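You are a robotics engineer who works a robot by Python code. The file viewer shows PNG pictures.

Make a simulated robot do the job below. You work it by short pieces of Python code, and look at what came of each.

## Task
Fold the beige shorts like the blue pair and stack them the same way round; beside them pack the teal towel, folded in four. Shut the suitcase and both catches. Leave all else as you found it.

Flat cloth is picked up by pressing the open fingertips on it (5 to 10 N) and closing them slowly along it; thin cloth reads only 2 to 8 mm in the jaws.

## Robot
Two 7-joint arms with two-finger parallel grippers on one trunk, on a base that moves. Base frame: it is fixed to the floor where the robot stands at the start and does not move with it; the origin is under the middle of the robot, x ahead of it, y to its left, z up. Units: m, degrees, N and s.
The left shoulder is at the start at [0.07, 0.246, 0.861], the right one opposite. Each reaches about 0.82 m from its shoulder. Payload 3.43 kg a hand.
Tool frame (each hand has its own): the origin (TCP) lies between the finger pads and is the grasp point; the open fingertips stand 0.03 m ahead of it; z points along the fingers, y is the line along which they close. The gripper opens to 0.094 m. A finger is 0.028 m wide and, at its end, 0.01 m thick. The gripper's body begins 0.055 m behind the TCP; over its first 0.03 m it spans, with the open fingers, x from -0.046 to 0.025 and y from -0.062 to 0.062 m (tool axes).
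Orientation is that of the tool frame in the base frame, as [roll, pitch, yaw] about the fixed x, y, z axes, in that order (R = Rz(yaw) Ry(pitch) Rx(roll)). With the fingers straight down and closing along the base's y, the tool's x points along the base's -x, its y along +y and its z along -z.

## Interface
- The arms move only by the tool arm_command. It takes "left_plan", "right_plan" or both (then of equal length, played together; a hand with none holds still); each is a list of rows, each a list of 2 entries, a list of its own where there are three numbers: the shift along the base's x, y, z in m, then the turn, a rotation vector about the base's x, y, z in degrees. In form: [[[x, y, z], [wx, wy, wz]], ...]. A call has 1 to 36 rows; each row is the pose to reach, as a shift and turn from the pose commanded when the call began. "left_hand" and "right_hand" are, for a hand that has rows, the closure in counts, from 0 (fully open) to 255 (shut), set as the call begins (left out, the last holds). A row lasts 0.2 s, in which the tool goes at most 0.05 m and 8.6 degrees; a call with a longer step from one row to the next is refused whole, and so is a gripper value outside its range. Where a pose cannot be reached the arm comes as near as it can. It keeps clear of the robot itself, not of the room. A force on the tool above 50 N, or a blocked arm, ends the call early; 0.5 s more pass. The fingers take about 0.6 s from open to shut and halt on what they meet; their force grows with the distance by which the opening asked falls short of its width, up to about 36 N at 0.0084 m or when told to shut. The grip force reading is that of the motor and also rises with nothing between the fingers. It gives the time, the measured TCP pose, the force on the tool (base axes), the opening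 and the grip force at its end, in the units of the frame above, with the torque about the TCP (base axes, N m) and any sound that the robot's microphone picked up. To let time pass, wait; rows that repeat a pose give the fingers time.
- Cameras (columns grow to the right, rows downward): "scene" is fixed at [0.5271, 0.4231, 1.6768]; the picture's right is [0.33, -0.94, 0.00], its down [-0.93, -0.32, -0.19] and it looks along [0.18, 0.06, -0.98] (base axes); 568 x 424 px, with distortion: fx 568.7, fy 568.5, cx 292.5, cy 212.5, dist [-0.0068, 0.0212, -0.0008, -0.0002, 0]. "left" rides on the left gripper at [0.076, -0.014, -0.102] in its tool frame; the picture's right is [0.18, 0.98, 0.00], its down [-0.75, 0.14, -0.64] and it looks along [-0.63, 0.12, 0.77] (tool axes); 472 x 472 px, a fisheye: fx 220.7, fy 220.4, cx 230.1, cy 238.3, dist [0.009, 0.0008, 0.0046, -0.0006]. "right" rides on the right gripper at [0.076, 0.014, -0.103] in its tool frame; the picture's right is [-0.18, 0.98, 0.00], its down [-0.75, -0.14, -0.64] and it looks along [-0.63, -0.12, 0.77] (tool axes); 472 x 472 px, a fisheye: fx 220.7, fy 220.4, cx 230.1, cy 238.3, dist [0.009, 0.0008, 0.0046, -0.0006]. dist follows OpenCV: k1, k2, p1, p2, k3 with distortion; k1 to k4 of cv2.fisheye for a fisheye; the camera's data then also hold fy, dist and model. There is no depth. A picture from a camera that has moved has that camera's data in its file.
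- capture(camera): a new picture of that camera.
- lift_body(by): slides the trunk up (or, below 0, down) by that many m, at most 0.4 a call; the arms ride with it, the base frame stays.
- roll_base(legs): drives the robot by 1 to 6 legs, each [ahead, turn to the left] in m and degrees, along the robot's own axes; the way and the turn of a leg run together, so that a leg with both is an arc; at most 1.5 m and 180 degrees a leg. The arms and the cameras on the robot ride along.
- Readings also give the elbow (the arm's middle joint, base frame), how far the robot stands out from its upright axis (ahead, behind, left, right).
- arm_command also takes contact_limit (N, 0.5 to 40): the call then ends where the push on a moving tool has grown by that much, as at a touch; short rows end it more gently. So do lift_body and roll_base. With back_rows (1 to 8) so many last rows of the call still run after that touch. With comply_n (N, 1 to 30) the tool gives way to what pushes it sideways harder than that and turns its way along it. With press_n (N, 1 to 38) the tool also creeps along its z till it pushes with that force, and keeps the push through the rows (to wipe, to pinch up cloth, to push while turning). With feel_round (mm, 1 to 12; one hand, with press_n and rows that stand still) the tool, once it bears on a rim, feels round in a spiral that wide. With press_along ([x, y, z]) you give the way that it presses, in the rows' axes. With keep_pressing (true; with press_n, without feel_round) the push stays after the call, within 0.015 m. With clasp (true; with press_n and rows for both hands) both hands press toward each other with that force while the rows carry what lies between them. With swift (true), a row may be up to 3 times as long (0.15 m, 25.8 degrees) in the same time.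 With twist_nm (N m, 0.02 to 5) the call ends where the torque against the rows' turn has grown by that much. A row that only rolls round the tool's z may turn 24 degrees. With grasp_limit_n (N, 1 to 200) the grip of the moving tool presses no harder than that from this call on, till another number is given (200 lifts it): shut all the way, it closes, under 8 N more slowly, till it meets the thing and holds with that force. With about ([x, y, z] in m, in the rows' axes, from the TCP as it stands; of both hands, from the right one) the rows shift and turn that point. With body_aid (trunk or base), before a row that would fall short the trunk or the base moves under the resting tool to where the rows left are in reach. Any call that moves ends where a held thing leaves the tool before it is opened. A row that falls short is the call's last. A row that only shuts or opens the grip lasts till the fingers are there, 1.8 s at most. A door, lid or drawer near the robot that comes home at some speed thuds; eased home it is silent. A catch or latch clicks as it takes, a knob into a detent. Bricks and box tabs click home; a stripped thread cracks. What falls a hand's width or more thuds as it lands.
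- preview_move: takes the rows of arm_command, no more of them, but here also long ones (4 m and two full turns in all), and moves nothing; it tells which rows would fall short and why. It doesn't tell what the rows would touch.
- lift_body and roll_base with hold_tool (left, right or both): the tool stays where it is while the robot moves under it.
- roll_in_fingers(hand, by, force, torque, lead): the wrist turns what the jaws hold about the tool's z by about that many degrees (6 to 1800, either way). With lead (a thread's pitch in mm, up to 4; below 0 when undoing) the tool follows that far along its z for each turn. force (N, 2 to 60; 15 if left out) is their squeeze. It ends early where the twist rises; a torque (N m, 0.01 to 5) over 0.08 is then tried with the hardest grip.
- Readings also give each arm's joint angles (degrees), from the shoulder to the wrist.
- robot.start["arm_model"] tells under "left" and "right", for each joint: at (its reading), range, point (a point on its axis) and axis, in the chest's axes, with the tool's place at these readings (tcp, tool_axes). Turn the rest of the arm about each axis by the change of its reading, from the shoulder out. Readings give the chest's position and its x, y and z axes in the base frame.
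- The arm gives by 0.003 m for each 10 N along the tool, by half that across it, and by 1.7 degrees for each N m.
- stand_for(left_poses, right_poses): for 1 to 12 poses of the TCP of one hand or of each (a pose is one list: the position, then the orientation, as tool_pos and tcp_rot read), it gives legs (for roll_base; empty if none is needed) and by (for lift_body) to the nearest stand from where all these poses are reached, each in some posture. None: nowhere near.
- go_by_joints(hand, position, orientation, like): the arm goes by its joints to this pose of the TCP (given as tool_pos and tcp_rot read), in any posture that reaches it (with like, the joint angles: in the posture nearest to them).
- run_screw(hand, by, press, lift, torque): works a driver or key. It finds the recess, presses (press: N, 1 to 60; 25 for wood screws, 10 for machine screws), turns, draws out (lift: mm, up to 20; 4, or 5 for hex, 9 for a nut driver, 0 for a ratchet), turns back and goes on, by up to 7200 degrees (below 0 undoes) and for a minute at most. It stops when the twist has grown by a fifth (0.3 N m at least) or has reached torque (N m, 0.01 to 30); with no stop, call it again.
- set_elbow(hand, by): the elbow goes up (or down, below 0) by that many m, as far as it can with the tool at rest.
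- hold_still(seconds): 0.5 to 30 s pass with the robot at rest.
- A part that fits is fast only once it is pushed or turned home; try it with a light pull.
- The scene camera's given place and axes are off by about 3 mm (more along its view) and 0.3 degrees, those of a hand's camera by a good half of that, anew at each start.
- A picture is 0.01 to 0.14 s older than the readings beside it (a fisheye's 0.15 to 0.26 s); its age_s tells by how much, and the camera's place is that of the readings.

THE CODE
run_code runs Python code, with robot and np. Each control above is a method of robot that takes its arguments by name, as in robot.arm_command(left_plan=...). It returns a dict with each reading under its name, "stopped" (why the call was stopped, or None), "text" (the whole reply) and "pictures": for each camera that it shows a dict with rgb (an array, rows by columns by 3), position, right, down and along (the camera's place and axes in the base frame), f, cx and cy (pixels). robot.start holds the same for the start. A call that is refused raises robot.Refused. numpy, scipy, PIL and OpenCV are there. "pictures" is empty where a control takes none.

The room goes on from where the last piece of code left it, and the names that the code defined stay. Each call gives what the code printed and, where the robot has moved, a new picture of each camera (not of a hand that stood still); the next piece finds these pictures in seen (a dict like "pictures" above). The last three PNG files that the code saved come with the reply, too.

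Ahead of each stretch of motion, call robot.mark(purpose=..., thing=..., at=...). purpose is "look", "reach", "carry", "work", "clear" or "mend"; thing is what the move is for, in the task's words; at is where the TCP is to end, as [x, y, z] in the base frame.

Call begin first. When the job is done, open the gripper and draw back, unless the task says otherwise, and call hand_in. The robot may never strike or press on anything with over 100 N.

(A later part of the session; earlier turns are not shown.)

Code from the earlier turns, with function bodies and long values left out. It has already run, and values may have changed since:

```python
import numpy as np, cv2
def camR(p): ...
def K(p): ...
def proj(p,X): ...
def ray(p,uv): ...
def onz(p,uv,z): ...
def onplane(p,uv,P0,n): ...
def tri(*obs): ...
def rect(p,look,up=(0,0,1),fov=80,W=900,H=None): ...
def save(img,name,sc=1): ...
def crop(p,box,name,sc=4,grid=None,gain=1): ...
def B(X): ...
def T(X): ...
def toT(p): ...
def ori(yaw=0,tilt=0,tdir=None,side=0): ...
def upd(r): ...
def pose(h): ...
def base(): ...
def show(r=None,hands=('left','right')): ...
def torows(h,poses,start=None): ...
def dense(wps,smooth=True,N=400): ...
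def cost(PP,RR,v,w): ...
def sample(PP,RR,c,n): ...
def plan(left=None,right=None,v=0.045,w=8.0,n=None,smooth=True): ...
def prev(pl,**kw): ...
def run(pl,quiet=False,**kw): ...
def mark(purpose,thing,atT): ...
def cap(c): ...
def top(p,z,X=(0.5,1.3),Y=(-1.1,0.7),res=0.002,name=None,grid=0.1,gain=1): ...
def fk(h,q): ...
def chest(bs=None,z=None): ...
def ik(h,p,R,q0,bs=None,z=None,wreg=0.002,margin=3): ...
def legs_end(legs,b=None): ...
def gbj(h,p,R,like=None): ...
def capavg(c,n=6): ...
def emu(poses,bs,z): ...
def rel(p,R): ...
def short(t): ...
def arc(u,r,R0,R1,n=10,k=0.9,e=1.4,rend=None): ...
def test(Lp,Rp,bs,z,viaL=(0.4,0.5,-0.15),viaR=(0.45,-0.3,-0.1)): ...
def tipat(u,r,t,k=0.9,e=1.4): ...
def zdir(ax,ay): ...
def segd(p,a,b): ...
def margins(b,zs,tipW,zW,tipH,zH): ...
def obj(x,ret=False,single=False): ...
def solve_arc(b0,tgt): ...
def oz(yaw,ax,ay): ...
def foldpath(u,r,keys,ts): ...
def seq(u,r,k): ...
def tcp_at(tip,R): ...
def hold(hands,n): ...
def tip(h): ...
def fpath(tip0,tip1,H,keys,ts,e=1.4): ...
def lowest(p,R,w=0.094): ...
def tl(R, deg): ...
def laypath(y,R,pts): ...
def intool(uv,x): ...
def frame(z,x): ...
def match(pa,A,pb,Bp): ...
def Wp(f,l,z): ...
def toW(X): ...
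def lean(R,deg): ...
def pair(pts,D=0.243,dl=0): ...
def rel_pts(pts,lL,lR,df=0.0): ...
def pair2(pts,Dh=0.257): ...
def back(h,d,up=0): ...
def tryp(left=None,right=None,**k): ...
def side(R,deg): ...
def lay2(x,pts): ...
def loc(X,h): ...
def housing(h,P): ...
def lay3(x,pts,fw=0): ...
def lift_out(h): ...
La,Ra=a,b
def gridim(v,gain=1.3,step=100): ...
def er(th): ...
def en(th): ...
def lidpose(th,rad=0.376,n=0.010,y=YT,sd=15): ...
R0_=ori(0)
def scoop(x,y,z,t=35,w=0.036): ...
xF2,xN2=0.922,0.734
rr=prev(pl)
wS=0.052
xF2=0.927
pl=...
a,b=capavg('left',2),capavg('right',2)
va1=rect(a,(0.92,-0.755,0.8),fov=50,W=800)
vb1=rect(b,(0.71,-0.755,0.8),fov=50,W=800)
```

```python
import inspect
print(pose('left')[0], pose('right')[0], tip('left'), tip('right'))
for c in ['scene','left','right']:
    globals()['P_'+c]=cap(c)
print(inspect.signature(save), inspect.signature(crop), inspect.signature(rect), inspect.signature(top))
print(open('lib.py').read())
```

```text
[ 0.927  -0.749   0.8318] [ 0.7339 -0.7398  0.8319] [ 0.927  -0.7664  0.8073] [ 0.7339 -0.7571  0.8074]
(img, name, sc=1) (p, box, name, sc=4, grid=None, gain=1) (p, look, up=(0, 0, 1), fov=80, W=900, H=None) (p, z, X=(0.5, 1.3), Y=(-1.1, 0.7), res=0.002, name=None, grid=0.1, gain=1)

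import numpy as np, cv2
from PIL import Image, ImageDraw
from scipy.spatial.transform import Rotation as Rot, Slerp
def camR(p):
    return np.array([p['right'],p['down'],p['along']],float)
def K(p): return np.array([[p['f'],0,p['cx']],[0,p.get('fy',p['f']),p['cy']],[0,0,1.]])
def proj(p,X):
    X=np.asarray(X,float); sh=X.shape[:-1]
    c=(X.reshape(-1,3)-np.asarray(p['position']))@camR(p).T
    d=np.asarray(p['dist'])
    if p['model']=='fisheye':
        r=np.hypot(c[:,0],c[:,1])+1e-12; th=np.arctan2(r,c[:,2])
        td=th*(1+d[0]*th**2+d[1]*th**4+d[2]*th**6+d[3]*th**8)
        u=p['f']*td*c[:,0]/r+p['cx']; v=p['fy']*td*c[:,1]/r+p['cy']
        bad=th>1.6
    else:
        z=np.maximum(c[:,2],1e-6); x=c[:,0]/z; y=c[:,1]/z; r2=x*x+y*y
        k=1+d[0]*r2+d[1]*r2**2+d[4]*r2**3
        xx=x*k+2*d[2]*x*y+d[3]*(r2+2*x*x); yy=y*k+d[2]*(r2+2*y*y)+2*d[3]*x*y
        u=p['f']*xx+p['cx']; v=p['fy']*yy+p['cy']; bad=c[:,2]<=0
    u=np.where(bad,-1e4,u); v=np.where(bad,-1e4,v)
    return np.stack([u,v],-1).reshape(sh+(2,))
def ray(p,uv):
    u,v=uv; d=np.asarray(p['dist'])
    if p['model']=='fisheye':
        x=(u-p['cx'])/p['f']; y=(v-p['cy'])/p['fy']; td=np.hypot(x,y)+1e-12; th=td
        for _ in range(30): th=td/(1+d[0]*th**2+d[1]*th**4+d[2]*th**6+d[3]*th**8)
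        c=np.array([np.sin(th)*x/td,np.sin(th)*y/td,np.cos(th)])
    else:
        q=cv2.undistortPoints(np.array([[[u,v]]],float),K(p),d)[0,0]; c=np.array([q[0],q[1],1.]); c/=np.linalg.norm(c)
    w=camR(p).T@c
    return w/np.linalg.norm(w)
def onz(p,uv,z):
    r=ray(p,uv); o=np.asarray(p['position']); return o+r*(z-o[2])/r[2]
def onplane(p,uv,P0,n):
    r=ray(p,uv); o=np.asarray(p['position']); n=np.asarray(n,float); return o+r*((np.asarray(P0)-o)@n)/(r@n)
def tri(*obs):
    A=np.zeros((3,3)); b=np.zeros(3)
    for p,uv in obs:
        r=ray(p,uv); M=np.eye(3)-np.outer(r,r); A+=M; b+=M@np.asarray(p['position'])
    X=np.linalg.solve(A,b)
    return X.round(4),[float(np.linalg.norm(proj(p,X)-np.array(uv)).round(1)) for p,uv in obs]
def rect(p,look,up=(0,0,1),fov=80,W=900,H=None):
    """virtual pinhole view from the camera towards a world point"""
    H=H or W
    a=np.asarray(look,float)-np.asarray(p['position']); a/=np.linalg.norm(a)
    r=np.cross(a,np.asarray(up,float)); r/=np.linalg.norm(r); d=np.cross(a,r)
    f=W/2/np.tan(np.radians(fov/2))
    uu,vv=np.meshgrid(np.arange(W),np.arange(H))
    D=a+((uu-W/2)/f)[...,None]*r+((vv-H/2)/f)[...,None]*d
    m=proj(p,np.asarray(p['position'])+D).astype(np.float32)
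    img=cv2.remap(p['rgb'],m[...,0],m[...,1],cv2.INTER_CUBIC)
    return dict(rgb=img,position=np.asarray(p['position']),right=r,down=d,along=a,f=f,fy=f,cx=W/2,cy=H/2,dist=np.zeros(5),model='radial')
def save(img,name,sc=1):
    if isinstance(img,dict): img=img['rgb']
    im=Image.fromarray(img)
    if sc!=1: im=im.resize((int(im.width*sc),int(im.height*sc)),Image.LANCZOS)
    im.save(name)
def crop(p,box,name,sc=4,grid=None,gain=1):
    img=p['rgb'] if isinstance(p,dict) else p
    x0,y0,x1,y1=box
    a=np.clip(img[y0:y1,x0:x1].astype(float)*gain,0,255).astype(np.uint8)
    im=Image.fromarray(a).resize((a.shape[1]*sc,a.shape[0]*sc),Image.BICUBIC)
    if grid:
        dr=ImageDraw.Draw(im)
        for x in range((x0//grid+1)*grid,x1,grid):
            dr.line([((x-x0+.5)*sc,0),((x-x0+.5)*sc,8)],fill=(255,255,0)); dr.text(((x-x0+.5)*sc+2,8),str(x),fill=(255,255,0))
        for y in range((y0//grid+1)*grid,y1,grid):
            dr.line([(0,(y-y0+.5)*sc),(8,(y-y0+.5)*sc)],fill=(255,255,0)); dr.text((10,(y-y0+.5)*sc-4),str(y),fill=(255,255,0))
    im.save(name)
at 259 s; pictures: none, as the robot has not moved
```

```python
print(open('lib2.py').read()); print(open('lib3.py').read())
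save(P_scene,'a.png',2); save(P_left,'b.png',2); save(P_right,'c.png',2)
```

```text
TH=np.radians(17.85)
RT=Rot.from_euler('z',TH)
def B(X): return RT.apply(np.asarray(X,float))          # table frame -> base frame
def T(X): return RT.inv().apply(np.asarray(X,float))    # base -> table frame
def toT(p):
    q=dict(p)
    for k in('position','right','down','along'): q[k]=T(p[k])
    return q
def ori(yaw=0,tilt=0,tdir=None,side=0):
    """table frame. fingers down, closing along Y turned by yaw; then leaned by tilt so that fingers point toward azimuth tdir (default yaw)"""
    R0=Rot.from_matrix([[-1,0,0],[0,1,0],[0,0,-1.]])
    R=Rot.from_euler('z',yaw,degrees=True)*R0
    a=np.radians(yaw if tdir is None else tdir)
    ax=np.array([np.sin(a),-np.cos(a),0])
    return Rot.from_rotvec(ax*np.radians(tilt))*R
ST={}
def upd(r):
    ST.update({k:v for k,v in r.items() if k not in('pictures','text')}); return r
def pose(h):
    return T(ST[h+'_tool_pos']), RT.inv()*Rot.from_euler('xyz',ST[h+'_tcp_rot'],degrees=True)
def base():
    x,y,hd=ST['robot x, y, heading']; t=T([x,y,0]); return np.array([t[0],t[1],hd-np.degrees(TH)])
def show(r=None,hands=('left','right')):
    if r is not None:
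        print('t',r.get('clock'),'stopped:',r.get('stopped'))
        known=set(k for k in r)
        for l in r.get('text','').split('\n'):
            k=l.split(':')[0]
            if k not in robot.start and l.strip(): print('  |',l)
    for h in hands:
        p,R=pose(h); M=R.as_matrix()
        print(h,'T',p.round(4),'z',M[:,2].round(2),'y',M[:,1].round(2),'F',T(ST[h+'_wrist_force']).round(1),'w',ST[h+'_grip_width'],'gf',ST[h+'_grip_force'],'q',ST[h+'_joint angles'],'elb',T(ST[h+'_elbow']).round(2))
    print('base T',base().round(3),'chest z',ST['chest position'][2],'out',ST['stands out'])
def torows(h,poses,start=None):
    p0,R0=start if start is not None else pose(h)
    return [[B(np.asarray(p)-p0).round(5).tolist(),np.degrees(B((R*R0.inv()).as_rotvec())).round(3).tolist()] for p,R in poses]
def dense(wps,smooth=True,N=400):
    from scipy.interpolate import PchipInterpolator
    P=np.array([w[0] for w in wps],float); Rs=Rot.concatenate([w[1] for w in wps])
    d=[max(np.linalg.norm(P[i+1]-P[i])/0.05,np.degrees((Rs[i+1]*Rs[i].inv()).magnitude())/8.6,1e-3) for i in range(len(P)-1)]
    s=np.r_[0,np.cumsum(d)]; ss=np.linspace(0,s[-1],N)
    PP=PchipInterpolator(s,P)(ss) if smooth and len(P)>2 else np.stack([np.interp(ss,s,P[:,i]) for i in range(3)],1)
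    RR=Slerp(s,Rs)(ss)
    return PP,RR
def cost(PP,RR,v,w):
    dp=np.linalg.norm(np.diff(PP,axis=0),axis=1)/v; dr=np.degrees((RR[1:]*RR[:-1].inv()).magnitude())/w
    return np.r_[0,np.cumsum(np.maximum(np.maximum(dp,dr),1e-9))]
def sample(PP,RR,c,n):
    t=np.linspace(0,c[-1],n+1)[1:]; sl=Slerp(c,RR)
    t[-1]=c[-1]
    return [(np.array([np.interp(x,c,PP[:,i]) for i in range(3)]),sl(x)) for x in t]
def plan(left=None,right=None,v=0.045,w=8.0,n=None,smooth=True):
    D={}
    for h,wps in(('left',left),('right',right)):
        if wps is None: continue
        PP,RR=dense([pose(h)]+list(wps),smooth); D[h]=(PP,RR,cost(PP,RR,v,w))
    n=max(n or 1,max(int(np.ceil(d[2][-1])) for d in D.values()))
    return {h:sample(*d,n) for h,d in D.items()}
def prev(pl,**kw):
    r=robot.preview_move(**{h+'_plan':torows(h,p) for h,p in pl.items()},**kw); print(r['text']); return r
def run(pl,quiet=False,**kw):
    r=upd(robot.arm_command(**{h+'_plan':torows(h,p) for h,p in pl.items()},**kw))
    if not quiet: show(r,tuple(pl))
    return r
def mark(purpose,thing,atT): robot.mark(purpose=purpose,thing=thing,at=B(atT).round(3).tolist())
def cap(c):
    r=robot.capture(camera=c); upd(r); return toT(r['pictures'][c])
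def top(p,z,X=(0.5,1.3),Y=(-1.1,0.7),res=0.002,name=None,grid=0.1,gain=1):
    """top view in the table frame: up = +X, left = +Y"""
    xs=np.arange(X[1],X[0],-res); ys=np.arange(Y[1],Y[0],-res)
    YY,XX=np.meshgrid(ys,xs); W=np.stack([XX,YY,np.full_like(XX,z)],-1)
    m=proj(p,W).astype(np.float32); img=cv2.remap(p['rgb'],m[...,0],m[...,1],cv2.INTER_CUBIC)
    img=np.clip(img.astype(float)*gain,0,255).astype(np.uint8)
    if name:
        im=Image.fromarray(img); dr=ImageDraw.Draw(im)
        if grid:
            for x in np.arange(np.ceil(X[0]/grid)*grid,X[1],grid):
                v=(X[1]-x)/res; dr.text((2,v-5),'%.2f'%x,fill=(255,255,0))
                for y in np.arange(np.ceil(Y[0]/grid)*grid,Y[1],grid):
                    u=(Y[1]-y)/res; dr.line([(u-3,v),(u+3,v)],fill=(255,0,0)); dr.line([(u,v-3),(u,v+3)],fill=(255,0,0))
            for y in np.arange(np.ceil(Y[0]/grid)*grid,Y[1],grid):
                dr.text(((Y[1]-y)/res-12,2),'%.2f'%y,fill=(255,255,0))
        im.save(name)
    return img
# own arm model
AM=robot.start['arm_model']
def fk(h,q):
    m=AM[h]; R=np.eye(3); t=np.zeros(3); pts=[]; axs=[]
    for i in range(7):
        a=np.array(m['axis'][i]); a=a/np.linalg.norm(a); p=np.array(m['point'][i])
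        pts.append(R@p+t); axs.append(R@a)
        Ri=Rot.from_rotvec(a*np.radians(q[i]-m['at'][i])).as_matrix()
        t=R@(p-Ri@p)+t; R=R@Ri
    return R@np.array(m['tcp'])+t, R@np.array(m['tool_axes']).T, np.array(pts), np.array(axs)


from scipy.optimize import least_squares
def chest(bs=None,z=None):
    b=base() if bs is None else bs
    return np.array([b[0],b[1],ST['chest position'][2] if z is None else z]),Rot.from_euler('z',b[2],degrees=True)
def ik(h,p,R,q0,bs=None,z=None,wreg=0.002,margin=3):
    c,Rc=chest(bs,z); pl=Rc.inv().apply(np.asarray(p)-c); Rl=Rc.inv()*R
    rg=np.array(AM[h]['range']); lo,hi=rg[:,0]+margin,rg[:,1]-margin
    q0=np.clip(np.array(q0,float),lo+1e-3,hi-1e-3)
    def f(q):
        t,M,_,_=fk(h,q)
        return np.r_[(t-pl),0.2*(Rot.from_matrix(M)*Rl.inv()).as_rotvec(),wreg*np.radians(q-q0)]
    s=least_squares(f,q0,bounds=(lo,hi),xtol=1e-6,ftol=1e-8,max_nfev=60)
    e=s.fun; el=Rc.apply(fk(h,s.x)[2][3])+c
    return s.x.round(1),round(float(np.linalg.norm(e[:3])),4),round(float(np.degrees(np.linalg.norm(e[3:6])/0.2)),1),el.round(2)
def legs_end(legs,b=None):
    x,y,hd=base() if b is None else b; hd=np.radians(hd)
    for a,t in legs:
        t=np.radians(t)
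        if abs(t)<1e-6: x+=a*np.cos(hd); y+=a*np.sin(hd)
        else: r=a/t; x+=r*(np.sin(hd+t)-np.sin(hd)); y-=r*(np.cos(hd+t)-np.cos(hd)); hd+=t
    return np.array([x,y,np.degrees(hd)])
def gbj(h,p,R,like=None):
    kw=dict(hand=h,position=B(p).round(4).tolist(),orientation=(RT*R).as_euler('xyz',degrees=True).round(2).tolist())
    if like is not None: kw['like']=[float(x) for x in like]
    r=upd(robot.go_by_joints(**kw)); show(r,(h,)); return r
at 259 s; pictures: a.png, b.png, c.png
```

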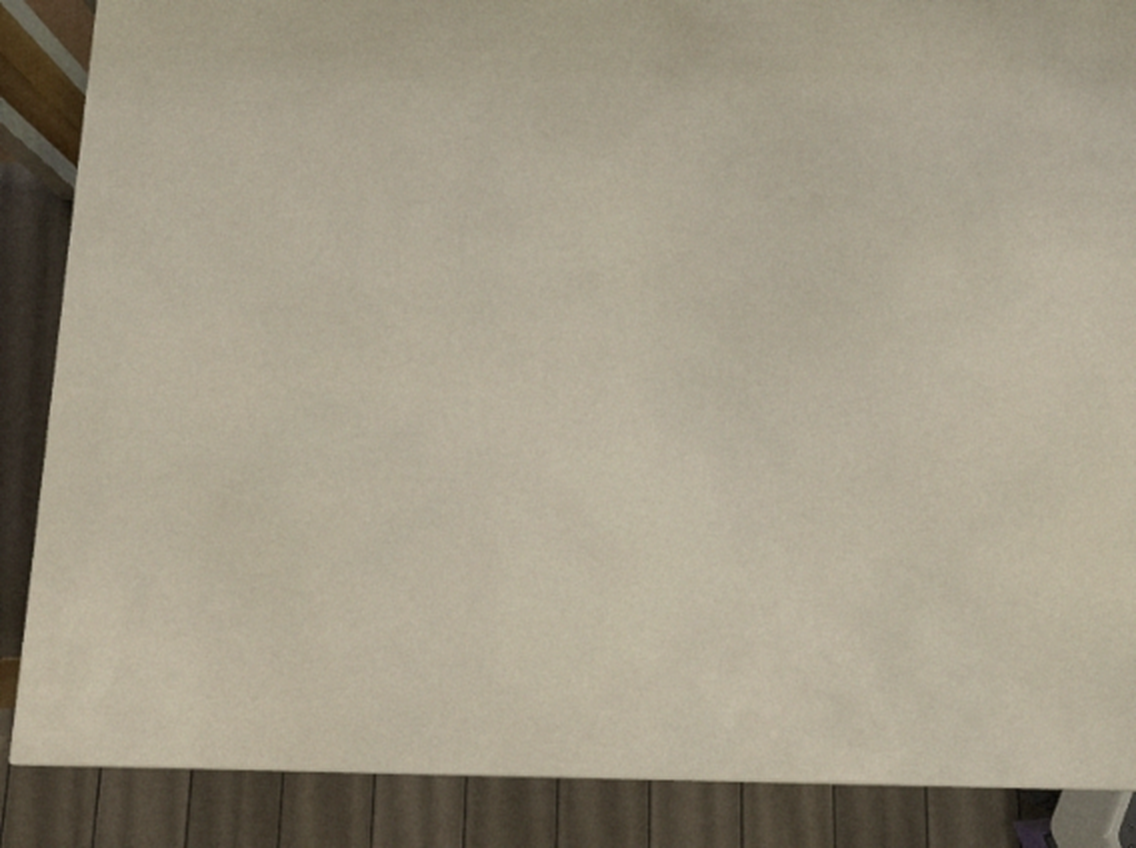

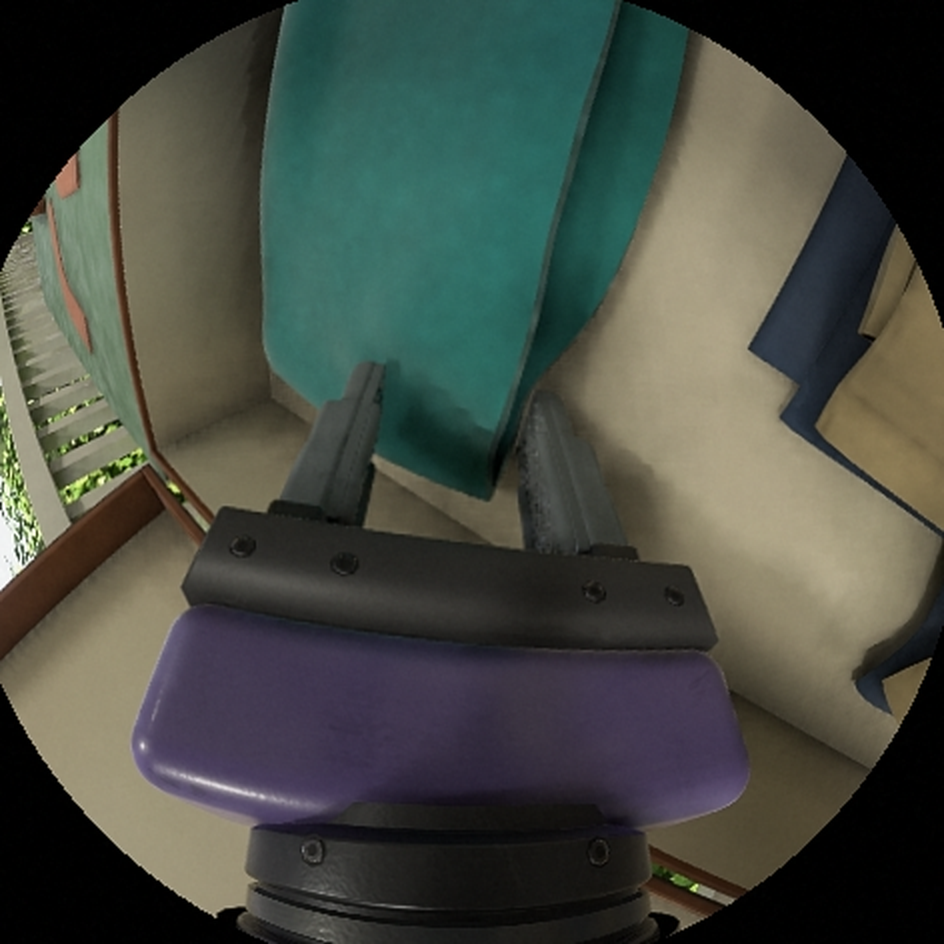

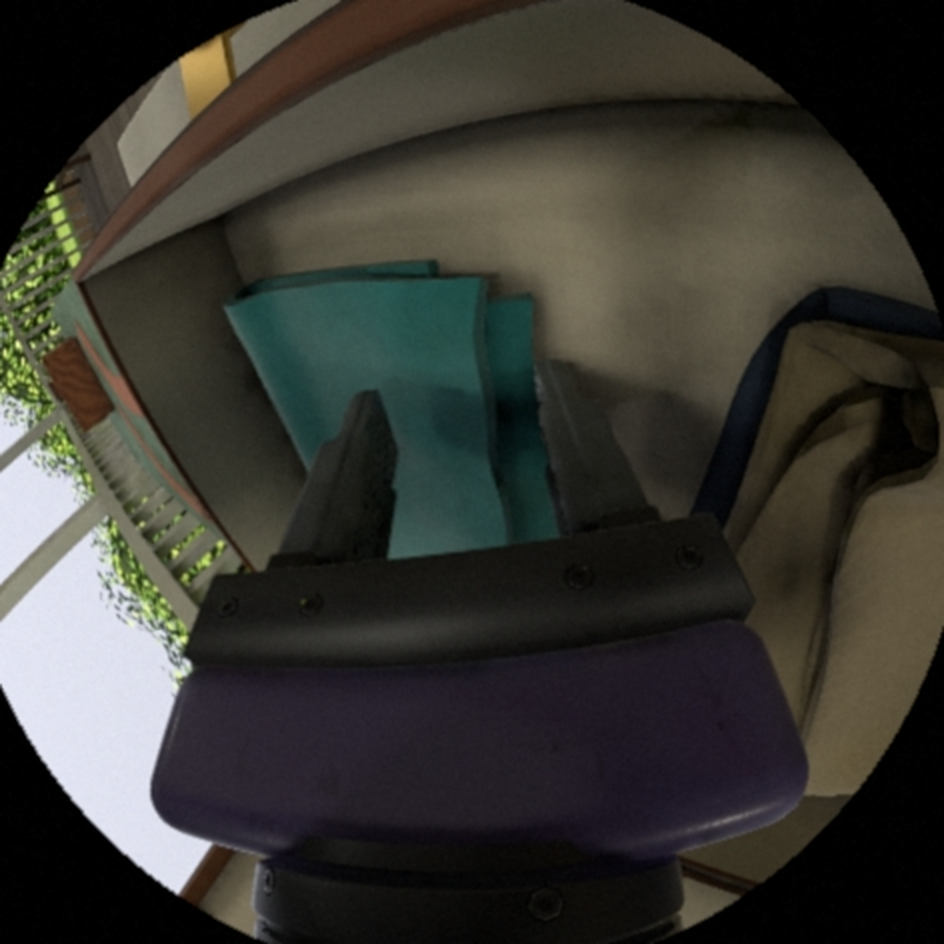

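```python
PL=capavg('left',6); PR=capavg('right',6)
a=rect(PL,(0.90,-0.76,0.80),up=(1,0,0),fov=60,W=900); save(a,'a.png')
b=rect(PR,(0.72,-0.75,0.80),up=(1,0,0),fov=60,W=900); b['rgb']=np.clip(b['rgb']*1.6,0,255).astype(np.uint8); save(b,'b.png')
top(PL,0.80,X=(0.64,1.02),Y=(-0.95,-0.6),res=0.0005,name='c.png',grid=0.05)
print(PL['position'],PR['position'])
```

```text
[ 0.8514 -0.7016  0.9236] [ 0.6581 -0.6685  0.9073]
at 259 s; pictures: a.png, b.png, c.png
```

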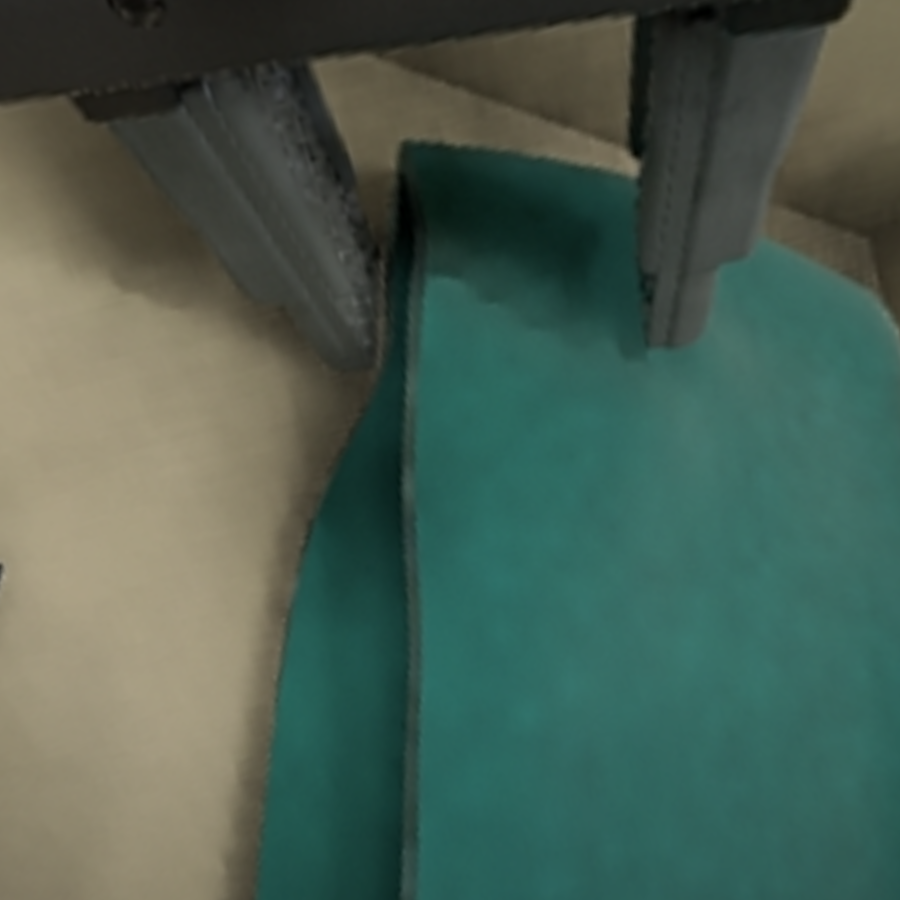

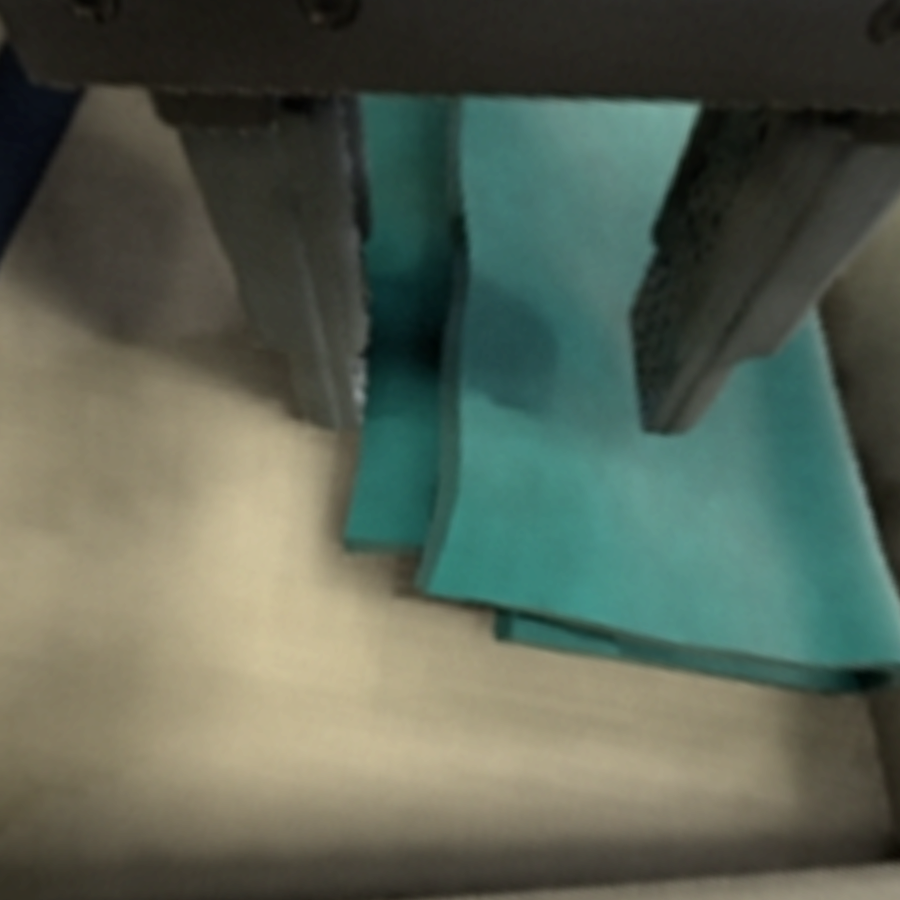

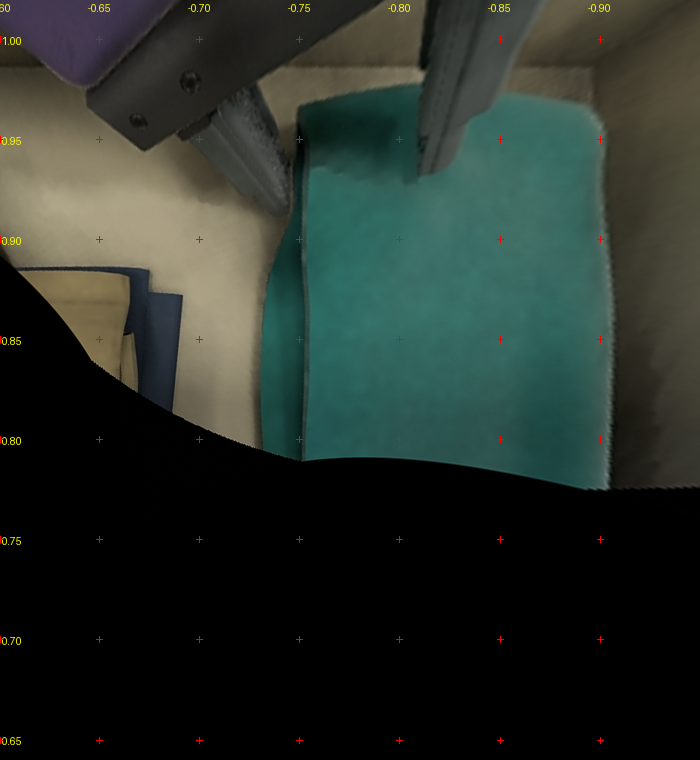

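```python
pl_,Rl=pose('left'); pr_,Rr=pose('right')
mark('mend','teal towel',pr_+[0,0,0.002])
r=run({'left':[(pl_+[0,-0.001,0.0005],Rl),(pl_+[0,-0.002,0.001],Rl),(pl_+[0,-0.002,0.002],Rl),(pl_+[0,-0.002,0.002],Rl),(pl_+[0,-0.002,0.002],Rl)],
       'right':[(pr_+[0,-0.002,0.0005],Rr),(pr_+[0,-0.004,0.001],Rr),(pr_+[0,-0.004,0.002],Rr),(pr_+[0,-0.004,0.002],Rr),(pr_+[0,-0.004,0.002],Rr)]},left_hand=255,right_hand=255)
PL=capavg('left',4); PR=capavg('right',4)
a=rect(PL,(0.90,-0.76,0.80),up=(1,0,0),fov=60,W=900); save(a,'a.png')
b=rect(PR,(0.72,-0.75,0.80),up=(1,0,0),fov=60,W=900); b['rgb']=np.clip(b['rgb']*1.6,0,255).astype(np.uint8); save(b,'b.png')
```

```text
t 260.1 stopped: None
  | left_mean force: [-0.68, 0.23, -0.56]
  | right_mean force: [0.62, -0.17, 0.5]
  | left joints allow a turn about the tool's z of: [260.0, -210.0]
  | right joints allow a turn about the tool's z of: [350.0, -40.0]
  | stops so far: 1, the hardest at 67 N
left T [ 0.9273 -0.7511  0.8337] z [ 0.   -0.58 -0.82] y [-0.    0.82 -0.58] F [-0.4  0.4 -0.5] w 0.0043 gf 6.0 q [94.6, 39.8, 57.2, 100.4, -77.2, -28.9, 86.3] elb [ 0.87 -0.36  1.16]
right T [ 0.7339 -0.7439  0.8345] z [ 0.   -0.58 -0.82] y [ 0.    0.82 -0.58] F [ 0.4 -0.2  0.4] w 0.0029 gf 36.3 q [100.7, -11.8, 56.0, 99.7, 57.3, 106.4, -130.1] elb [ 0.67 -0.9   1.19]
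base T [  0.419  -0.606 -24.45 ] chest z 1.1538 out [0.56, 0.27, 0.49, 0.31]
at 260 s; pictures: scene, right, left, a.png, b.png
```

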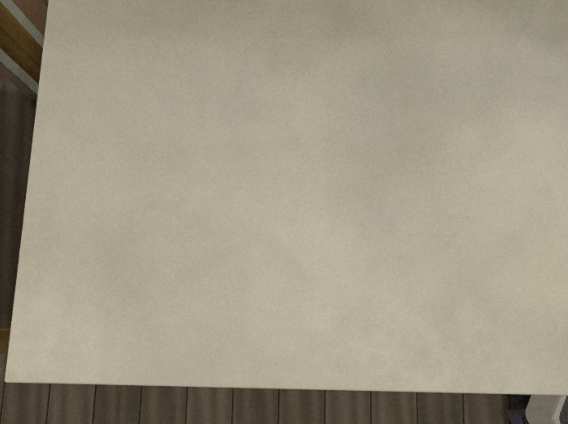

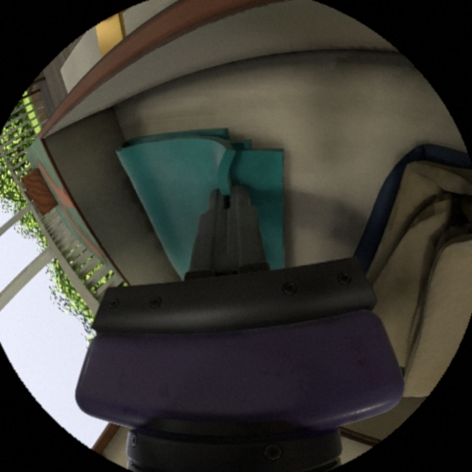

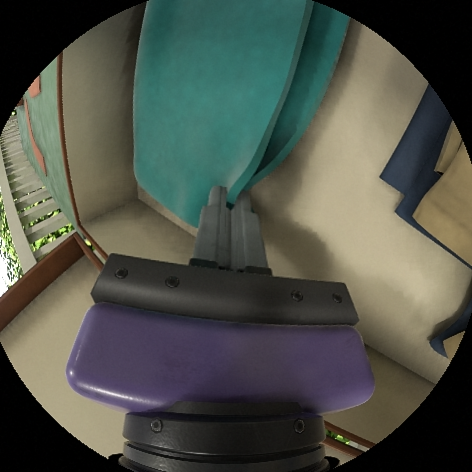

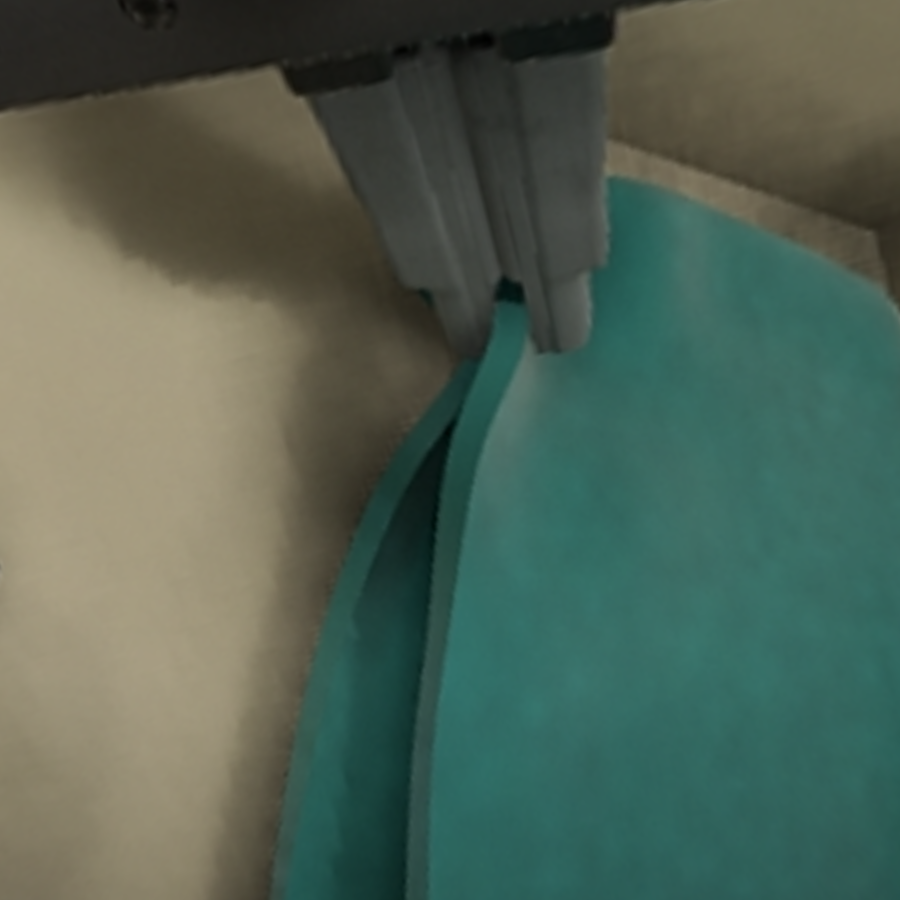

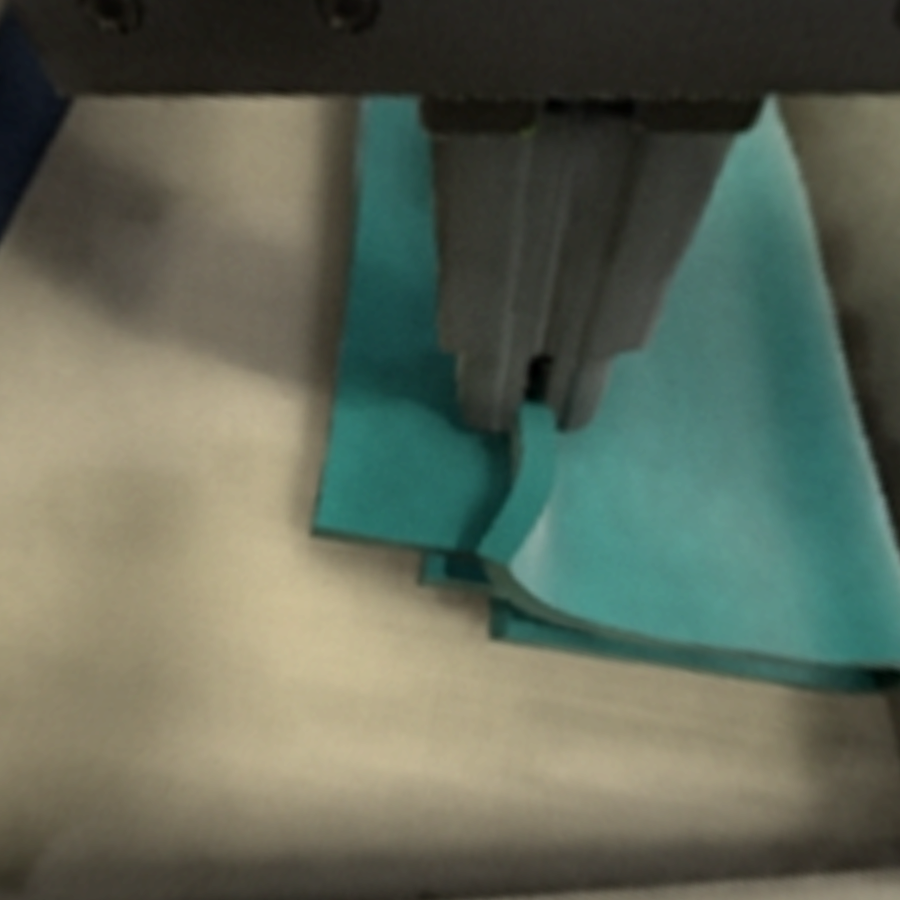

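```python
pr_,Rr=pose('right')
Rg=ori(-90)
wps=[(pr_+[0,0.008,0.004],Rr),(np.array([0.730,-0.733,0.856]),side(ori(-25),22)),(np.array([0.728,-0.735,0.858]),side(ori(-65),6)),(np.array([0.728,-0.736,0.850]),Rg)]
pl=plan(right=wps,v=0.02,w=8.0)
print(len(pl['right']))
prev(pl)
print(housing('left',pose('left')))
for p,R in pl['right']: print(p.round(3),housing('right',(p,R)).round(3))
pl2={'right':pl['right']+[(np.array([0.728,-0.736,0.822]),Rg)]}
prev(pl2)
```

```text
13
every row is in reach
[ 0.8322 -0.6963  0.9356]
[ 0.734 -0.735  0.843] [ 0.64  -0.655  0.929]
[ 0.733 -0.734  0.85 ] [ 0.643 -0.649  0.935]
[ 0.731 -0.733  0.854] [ 0.646 -0.645  0.94 ]
[ 0.73  -0.733  0.856] [ 0.649 -0.641  0.943]
[ 0.73  -0.733  0.857] [ 0.657 -0.636  0.945]
[ 0.729 -0.733  0.857] [ 0.666 -0.633  0.949]
[ 0.729 -0.734  0.858] [ 0.675 -0.631  0.952]
[ 0.728 -0.734  0.858] [ 0.685 -0.63   0.956]
[ 0.728 -0.735  0.858] [ 0.694 -0.63   0.96 ]
[ 0.728 -0.735  0.858] [ 0.705 -0.632  0.964]
[ 0.728 -0.735  0.856] [ 0.718 -0.633  0.965]
[ 0.728 -0.736  0.853] [ 0.73  -0.636  0.965]
[ 0.728 -0.736  0.85 ] [ 0.742 -0.641  0.965]
every row is in reach
at 260 s; pictures: scene
```

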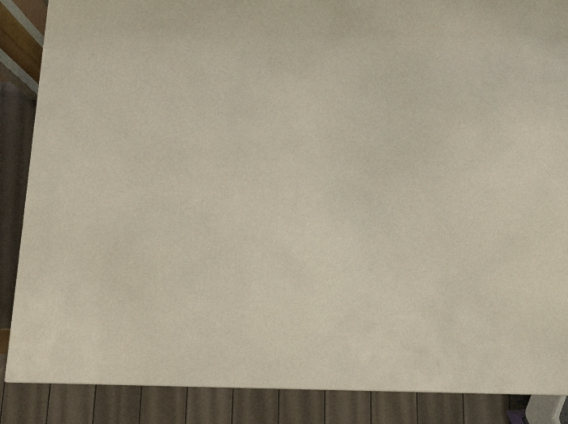

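```python
mark('mend','teal towel',(0.728,-0.736,0.850))
pl={'right':[(pr_+[0,0.004,0.001],Rr)]+pl['right']}
r=run(pl,right_hand=157)
PL=capavg('left',4); PR=capavg('right',4)
top(PR,0.797,X=(0.64,1.02),Y=(-0.95,-0.6),res=0.0005,name='a.png',grid=0.05,gain=1.4)
b=rect(PR,(0.73,-0.75,0.80),up=(0,0,1),fov=70,W=900); b['rgb']=np.clip(b['rgb']*1.5,0,255).astype(np.uint8); save(b,'b.png')
```

```text
t 263.5 stopped: None
  | right joints allow a turn about the tool's z of: [290.0, -140.0]
  | stops so far: 1, the hardest at 67 N
right T [ 0.7283 -0.7364  0.8502] z [ 0. -0. -1.] y [ 1. -0.  0.] F [ 0.4 -0.3 -0.1] w 0.0356 gf 0.0 q [79.7, 21.0, 79.3, 115.4, 45.2, 97.7, -47.6] elb [ 0.6  -1.04  1.1 ]
base T [  0.419  -0.606 -24.45 ] chest z 1.1534 out [0.56, 0.27, 0.49, 0.38]
at 263 s; pictures: scene, right, a.png, b.png
```

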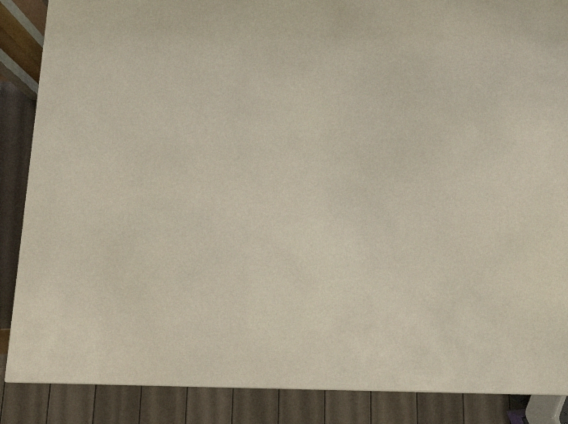

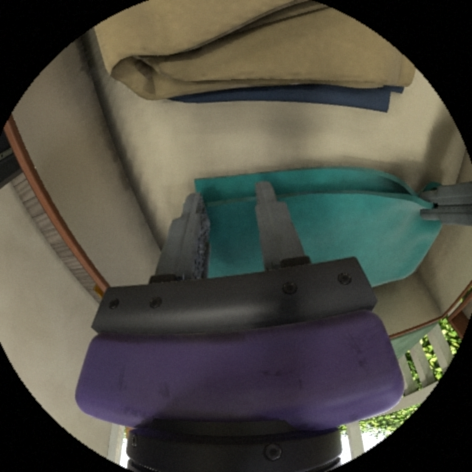

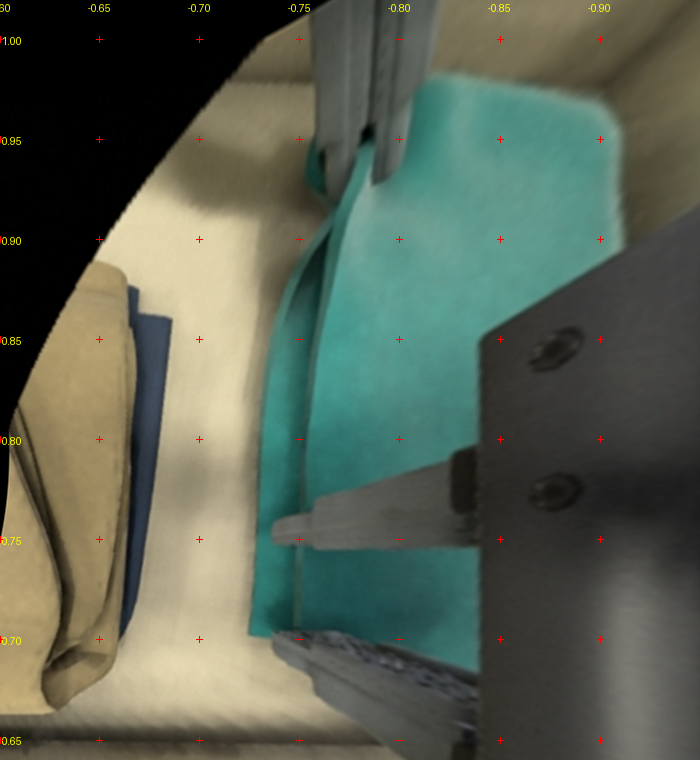

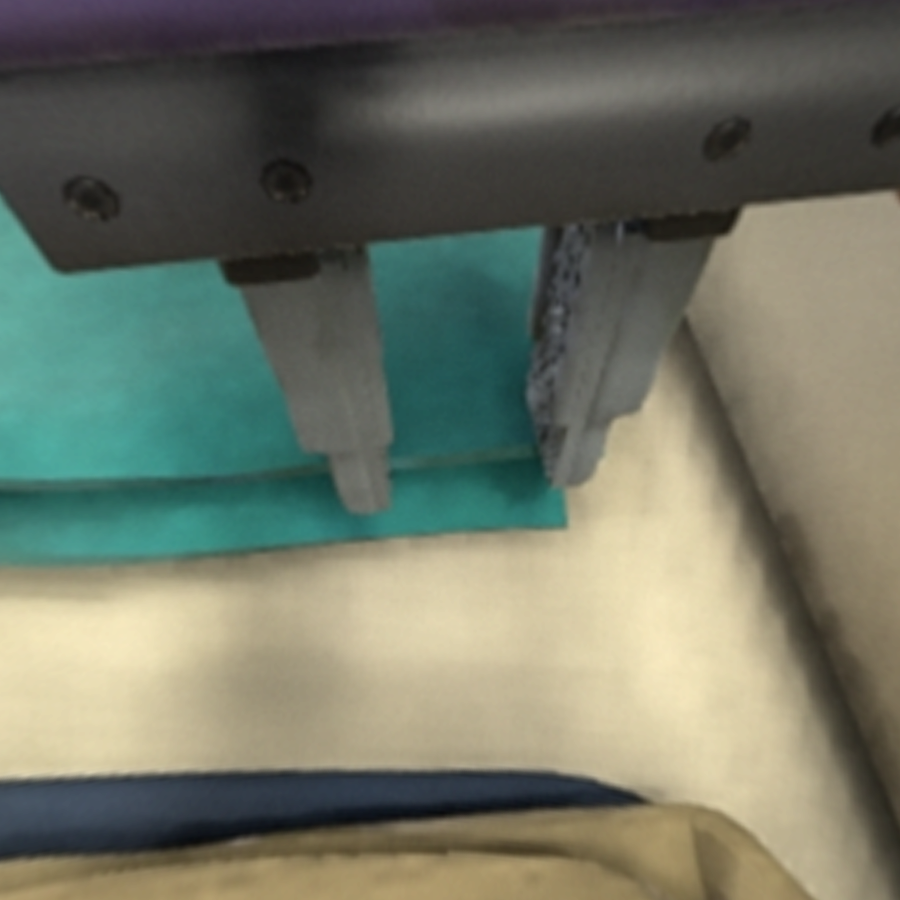

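```python
import types
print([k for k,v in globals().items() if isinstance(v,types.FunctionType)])
Rg=side(ori(-90),15)
g=tcp_at((0.736,-0.738,0.803),Rg)
pl=plan(right=[(g,Rg)],v=0.012,w=5)
print(len(pl['right'])); prev(pl)
prev({'right':pl['right']+[(tcp_at((0.736,-0.738,0.792),Rg),Rg)]})
```

```text
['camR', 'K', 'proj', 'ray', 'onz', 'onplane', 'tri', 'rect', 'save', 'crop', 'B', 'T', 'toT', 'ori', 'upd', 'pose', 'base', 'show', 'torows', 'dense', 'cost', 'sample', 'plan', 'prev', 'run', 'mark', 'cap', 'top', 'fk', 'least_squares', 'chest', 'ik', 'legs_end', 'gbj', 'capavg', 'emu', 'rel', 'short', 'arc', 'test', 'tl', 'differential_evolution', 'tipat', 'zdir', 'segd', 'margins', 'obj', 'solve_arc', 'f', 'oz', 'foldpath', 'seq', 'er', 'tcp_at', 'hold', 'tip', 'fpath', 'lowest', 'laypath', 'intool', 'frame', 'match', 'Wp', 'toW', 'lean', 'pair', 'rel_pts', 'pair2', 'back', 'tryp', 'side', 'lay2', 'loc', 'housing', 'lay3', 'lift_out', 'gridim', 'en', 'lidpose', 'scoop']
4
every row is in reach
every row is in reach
at 263 s; pictures: scene
```

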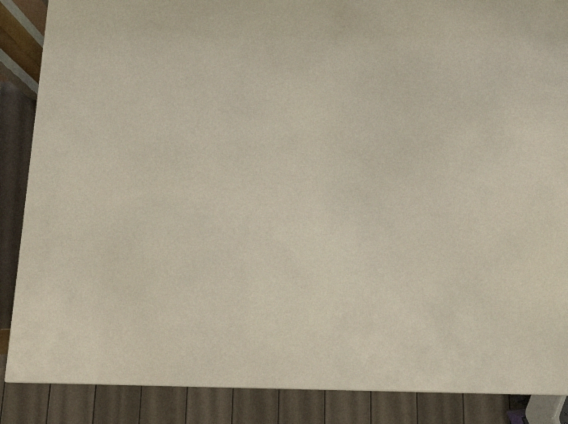

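```python
mark('mend','teal towel',tcp_at((0.736,-0.738,0.797),Rg))
r=run(pl,quiet=True)
r=run(hold(['right'],5),press_n=6); print(tip('right'))
r=run(hold(['right'],6),press_n=6,right_hand=255,grasp_limit_n=30); print(tip('right'))
PL=capavg('left',4); PR=capavg('right',4)
b=rect(PR,(0.73,-0.75,0.80),up=(0,0,1),fov=60,W=900); b['rgb']=np.clip(b['rgb']*1.5,0,255).astype(np.uint8); save(b,'b.png')
```

```text
t 266.3 stopped: None
  | left_mean force: [-0.65, 0.74, -0.48]
  | right_mean force: [0.46, -0.21, 0.83]
  | right joints allow a turn about the tool's z of: [280.0, -140.0]
  | stops so far: 1, the hardest at 67 N
right T [ 0.7356 -0.7321  0.8232] z [ 0.   -0.26 -0.97] y [1. 0. 0.] F [0.5 0.  3. ] w 0.0356 gf 0.0 q [83.7, 7.8, 70.7, 106.7, 41.0, 105.6, -45.5] elb [ 0.64 -0.99  1.11]
base T [  0.419  -0.606 -24.45 ] chest z 1.1534 out [0.56, 0.27, 0.49, 0.32]
[ 0.7357 -0.7398  0.7942]
t 272.5 stopped: None
  | left_mean force: [-0.48, 0.67, -0.62]
  | right_mean force: [-0.31, 0.91, 5.82]
  | right joints allow a turn about the tool's z of: [280.0, -140.0]
  | stops so far: 1, the hardest at 67 N
right T [ 0.7354 -0.7329  0.821 ] z [ 0.   -0.26 -0.97] y [1. 0. 0.] F [-0.2  1.   5.9] w 0.0 gf 14.1 q [83.6, 7.7, 70.5, 106.5, 41.0, 105.5, -45.5] elb [ 0.64 -0.99  1.11]
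base T [  0.419  -0.606 -24.45 ] chest z 1.1534 out [0.56, 0.27, 0.49, 0.32]
[ 0.7354 -0.7406  0.792 ]
at 273 s; pictures: scene, right, b.png
```

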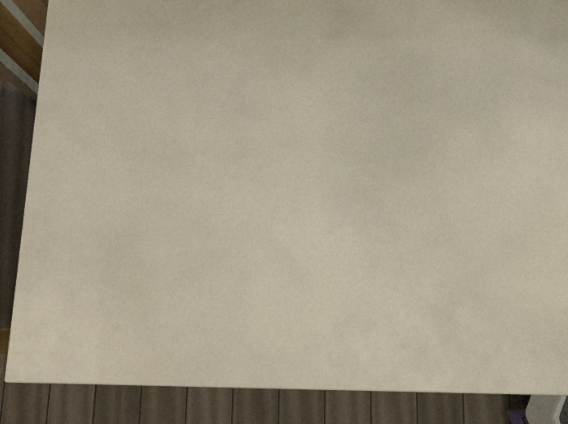

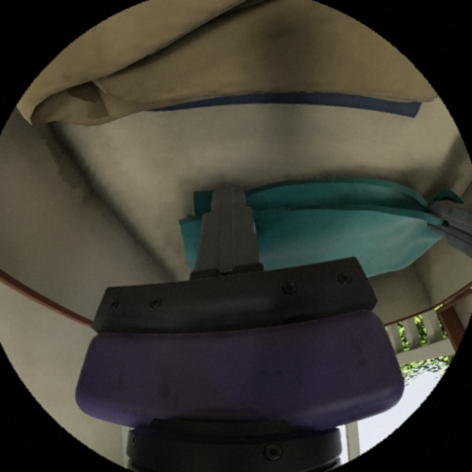

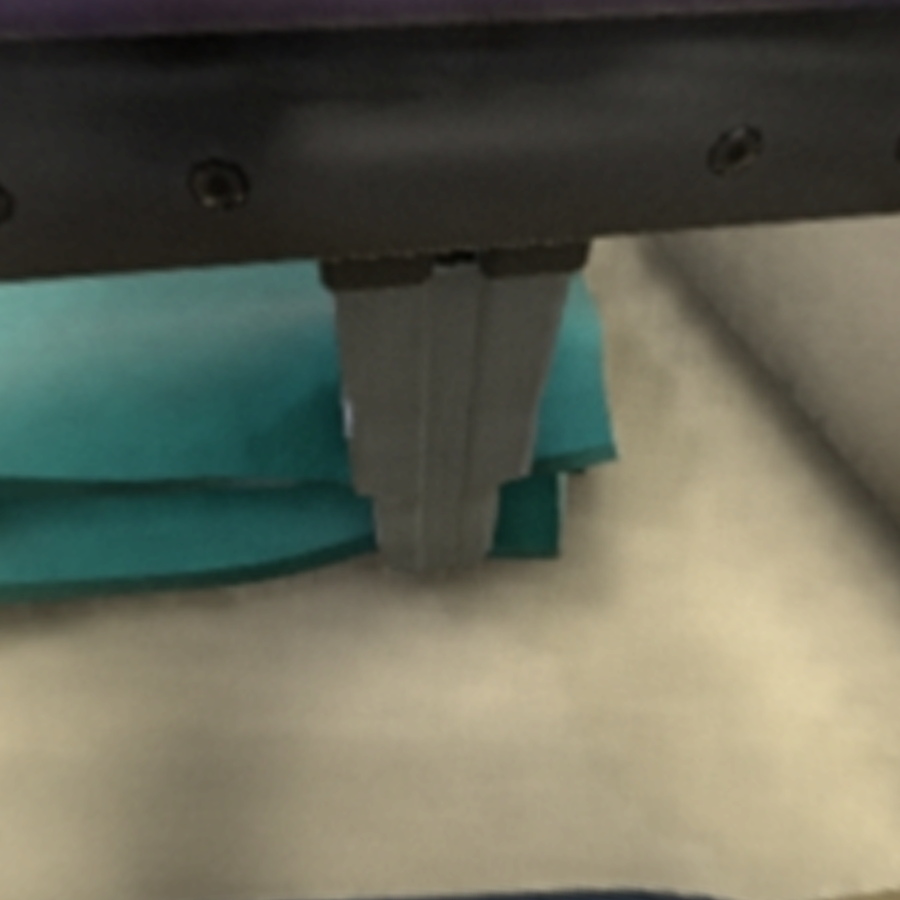

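```python
show(None)
Rl35=side(ori(0),35)
L=[(tcp_at((0.925,-0.772,0.83),Rl35),Rl35),(tcp_at((0.918,-0.790,0.862),Rl35),Rl35)]
sc=scoop(0.752,-0.712,0.806,35,0.045)
pr_,Rr=pose('right')
Rw=[(pr_+[0,0.005,0.02],Rr),(np.array([0.742,-0.720,0.856]),side(ori(-45),24)),sc]
pl=plan(left=L,right=Rw,v=0.02,w=8)
print(len(pl['right'])); prev(pl)
for (p,R),(p2,R2) in zip(pl['right'],pl['left']): print(p.round(3),housing('right',(p,R)).round(3),housing('left',(p2,R2)).round(3),(p+R.apply([0,0.062,-0.055])).round(3))
```

```text
left T [ 0.927  -0.7507  0.8343] z [ 0.   -0.58 -0.82] y [-0.    0.82 -0.58] F [-0.3  0.8 -0.4] w 0.0043 gf 6.7 q [94.7, 39.9, 57.2, 100.5, -77.2, -29.0, 86.3] elb [ 0.87 -0.36  1.16]
right T [ 0.7354 -0.7329  0.821 ] z [ 0.   -0.26 -0.97] y [1. 0. 0.] F [-0.2  1.   5.9] w 0.0 gf 14.1 q [83.6, 7.7, 70.5, 106.5, 41.0, 105.5, -45.5] elb [ 0.64 -0.99  1.11]
base T [  0.419  -0.606 -24.45 ] chest z 1.1534 out [0.56, 0.27, 0.49, 0.32]
13
every row is in reach
[ 0.735 -0.728  0.84 ] [ 0.749 -0.607  0.926] [ 0.832 -0.697  0.941] [ 0.797 -0.714  0.893]
[ 0.736 -0.725  0.846] [ 0.738 -0.601  0.93 ] [ 0.831 -0.697  0.945] [ 0.797 -0.703  0.896]
[ 0.736 -0.724  0.85 ] [ 0.727 -0.598  0.931] [ 0.831 -0.698  0.95 ] [ 0.797 -0.692  0.897]
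[ 0.738 -0.723  0.853] [ 0.716 -0.596  0.931] [ 0.83  -0.699  0.954] [ 0.796 -0.682  0.896]
[ 0.739 -0.722  0.855] [ 0.705 -0.597  0.931] [ 0.83  -0.701  0.958] [ 0.794 -0.673  0.895]
[ 0.741 -0.721  0.856] [ 0.695 -0.599  0.93 ] [ 0.829 -0.702  0.963] [ 0.79  -0.665  0.892]
[ 0.742 -0.72   0.856] [ 0.685 -0.603  0.93 ] [ 0.828 -0.704  0.967] [ 0.786 -0.658  0.888]
[ 0.743 -0.719  0.856] [ 0.678 -0.606  0.93 ] [ 0.828 -0.706  0.971] [ 0.782 -0.651  0.883]
[ 0.745 -0.718  0.855] [ 0.672 -0.611  0.93 ] [ 0.827 -0.708  0.975] [ 0.777 -0.645  0.878]
[ 0.747 -0.716  0.853] [ 0.666 -0.616  0.93 ] [ 0.826 -0.71   0.978] [ 0.771 -0.64   0.872]
[ 0.748 -0.715  0.851] [ 0.662 -0.622  0.93 ] [ 0.825 -0.713  0.982] [ 0.765 -0.636  0.866]
[ 0.75  -0.714  0.847] [ 0.659 -0.629  0.93 ] [ 0.824 -0.716  0.985] [ 0.759 -0.633  0.86 ]
[ 0.752 -0.713  0.843] [ 0.657 -0.636  0.93 ] [ 0.823 -0.718  0.989] [ 0.752 -0.631  0.853]
at 273 s; pictures: scene
```

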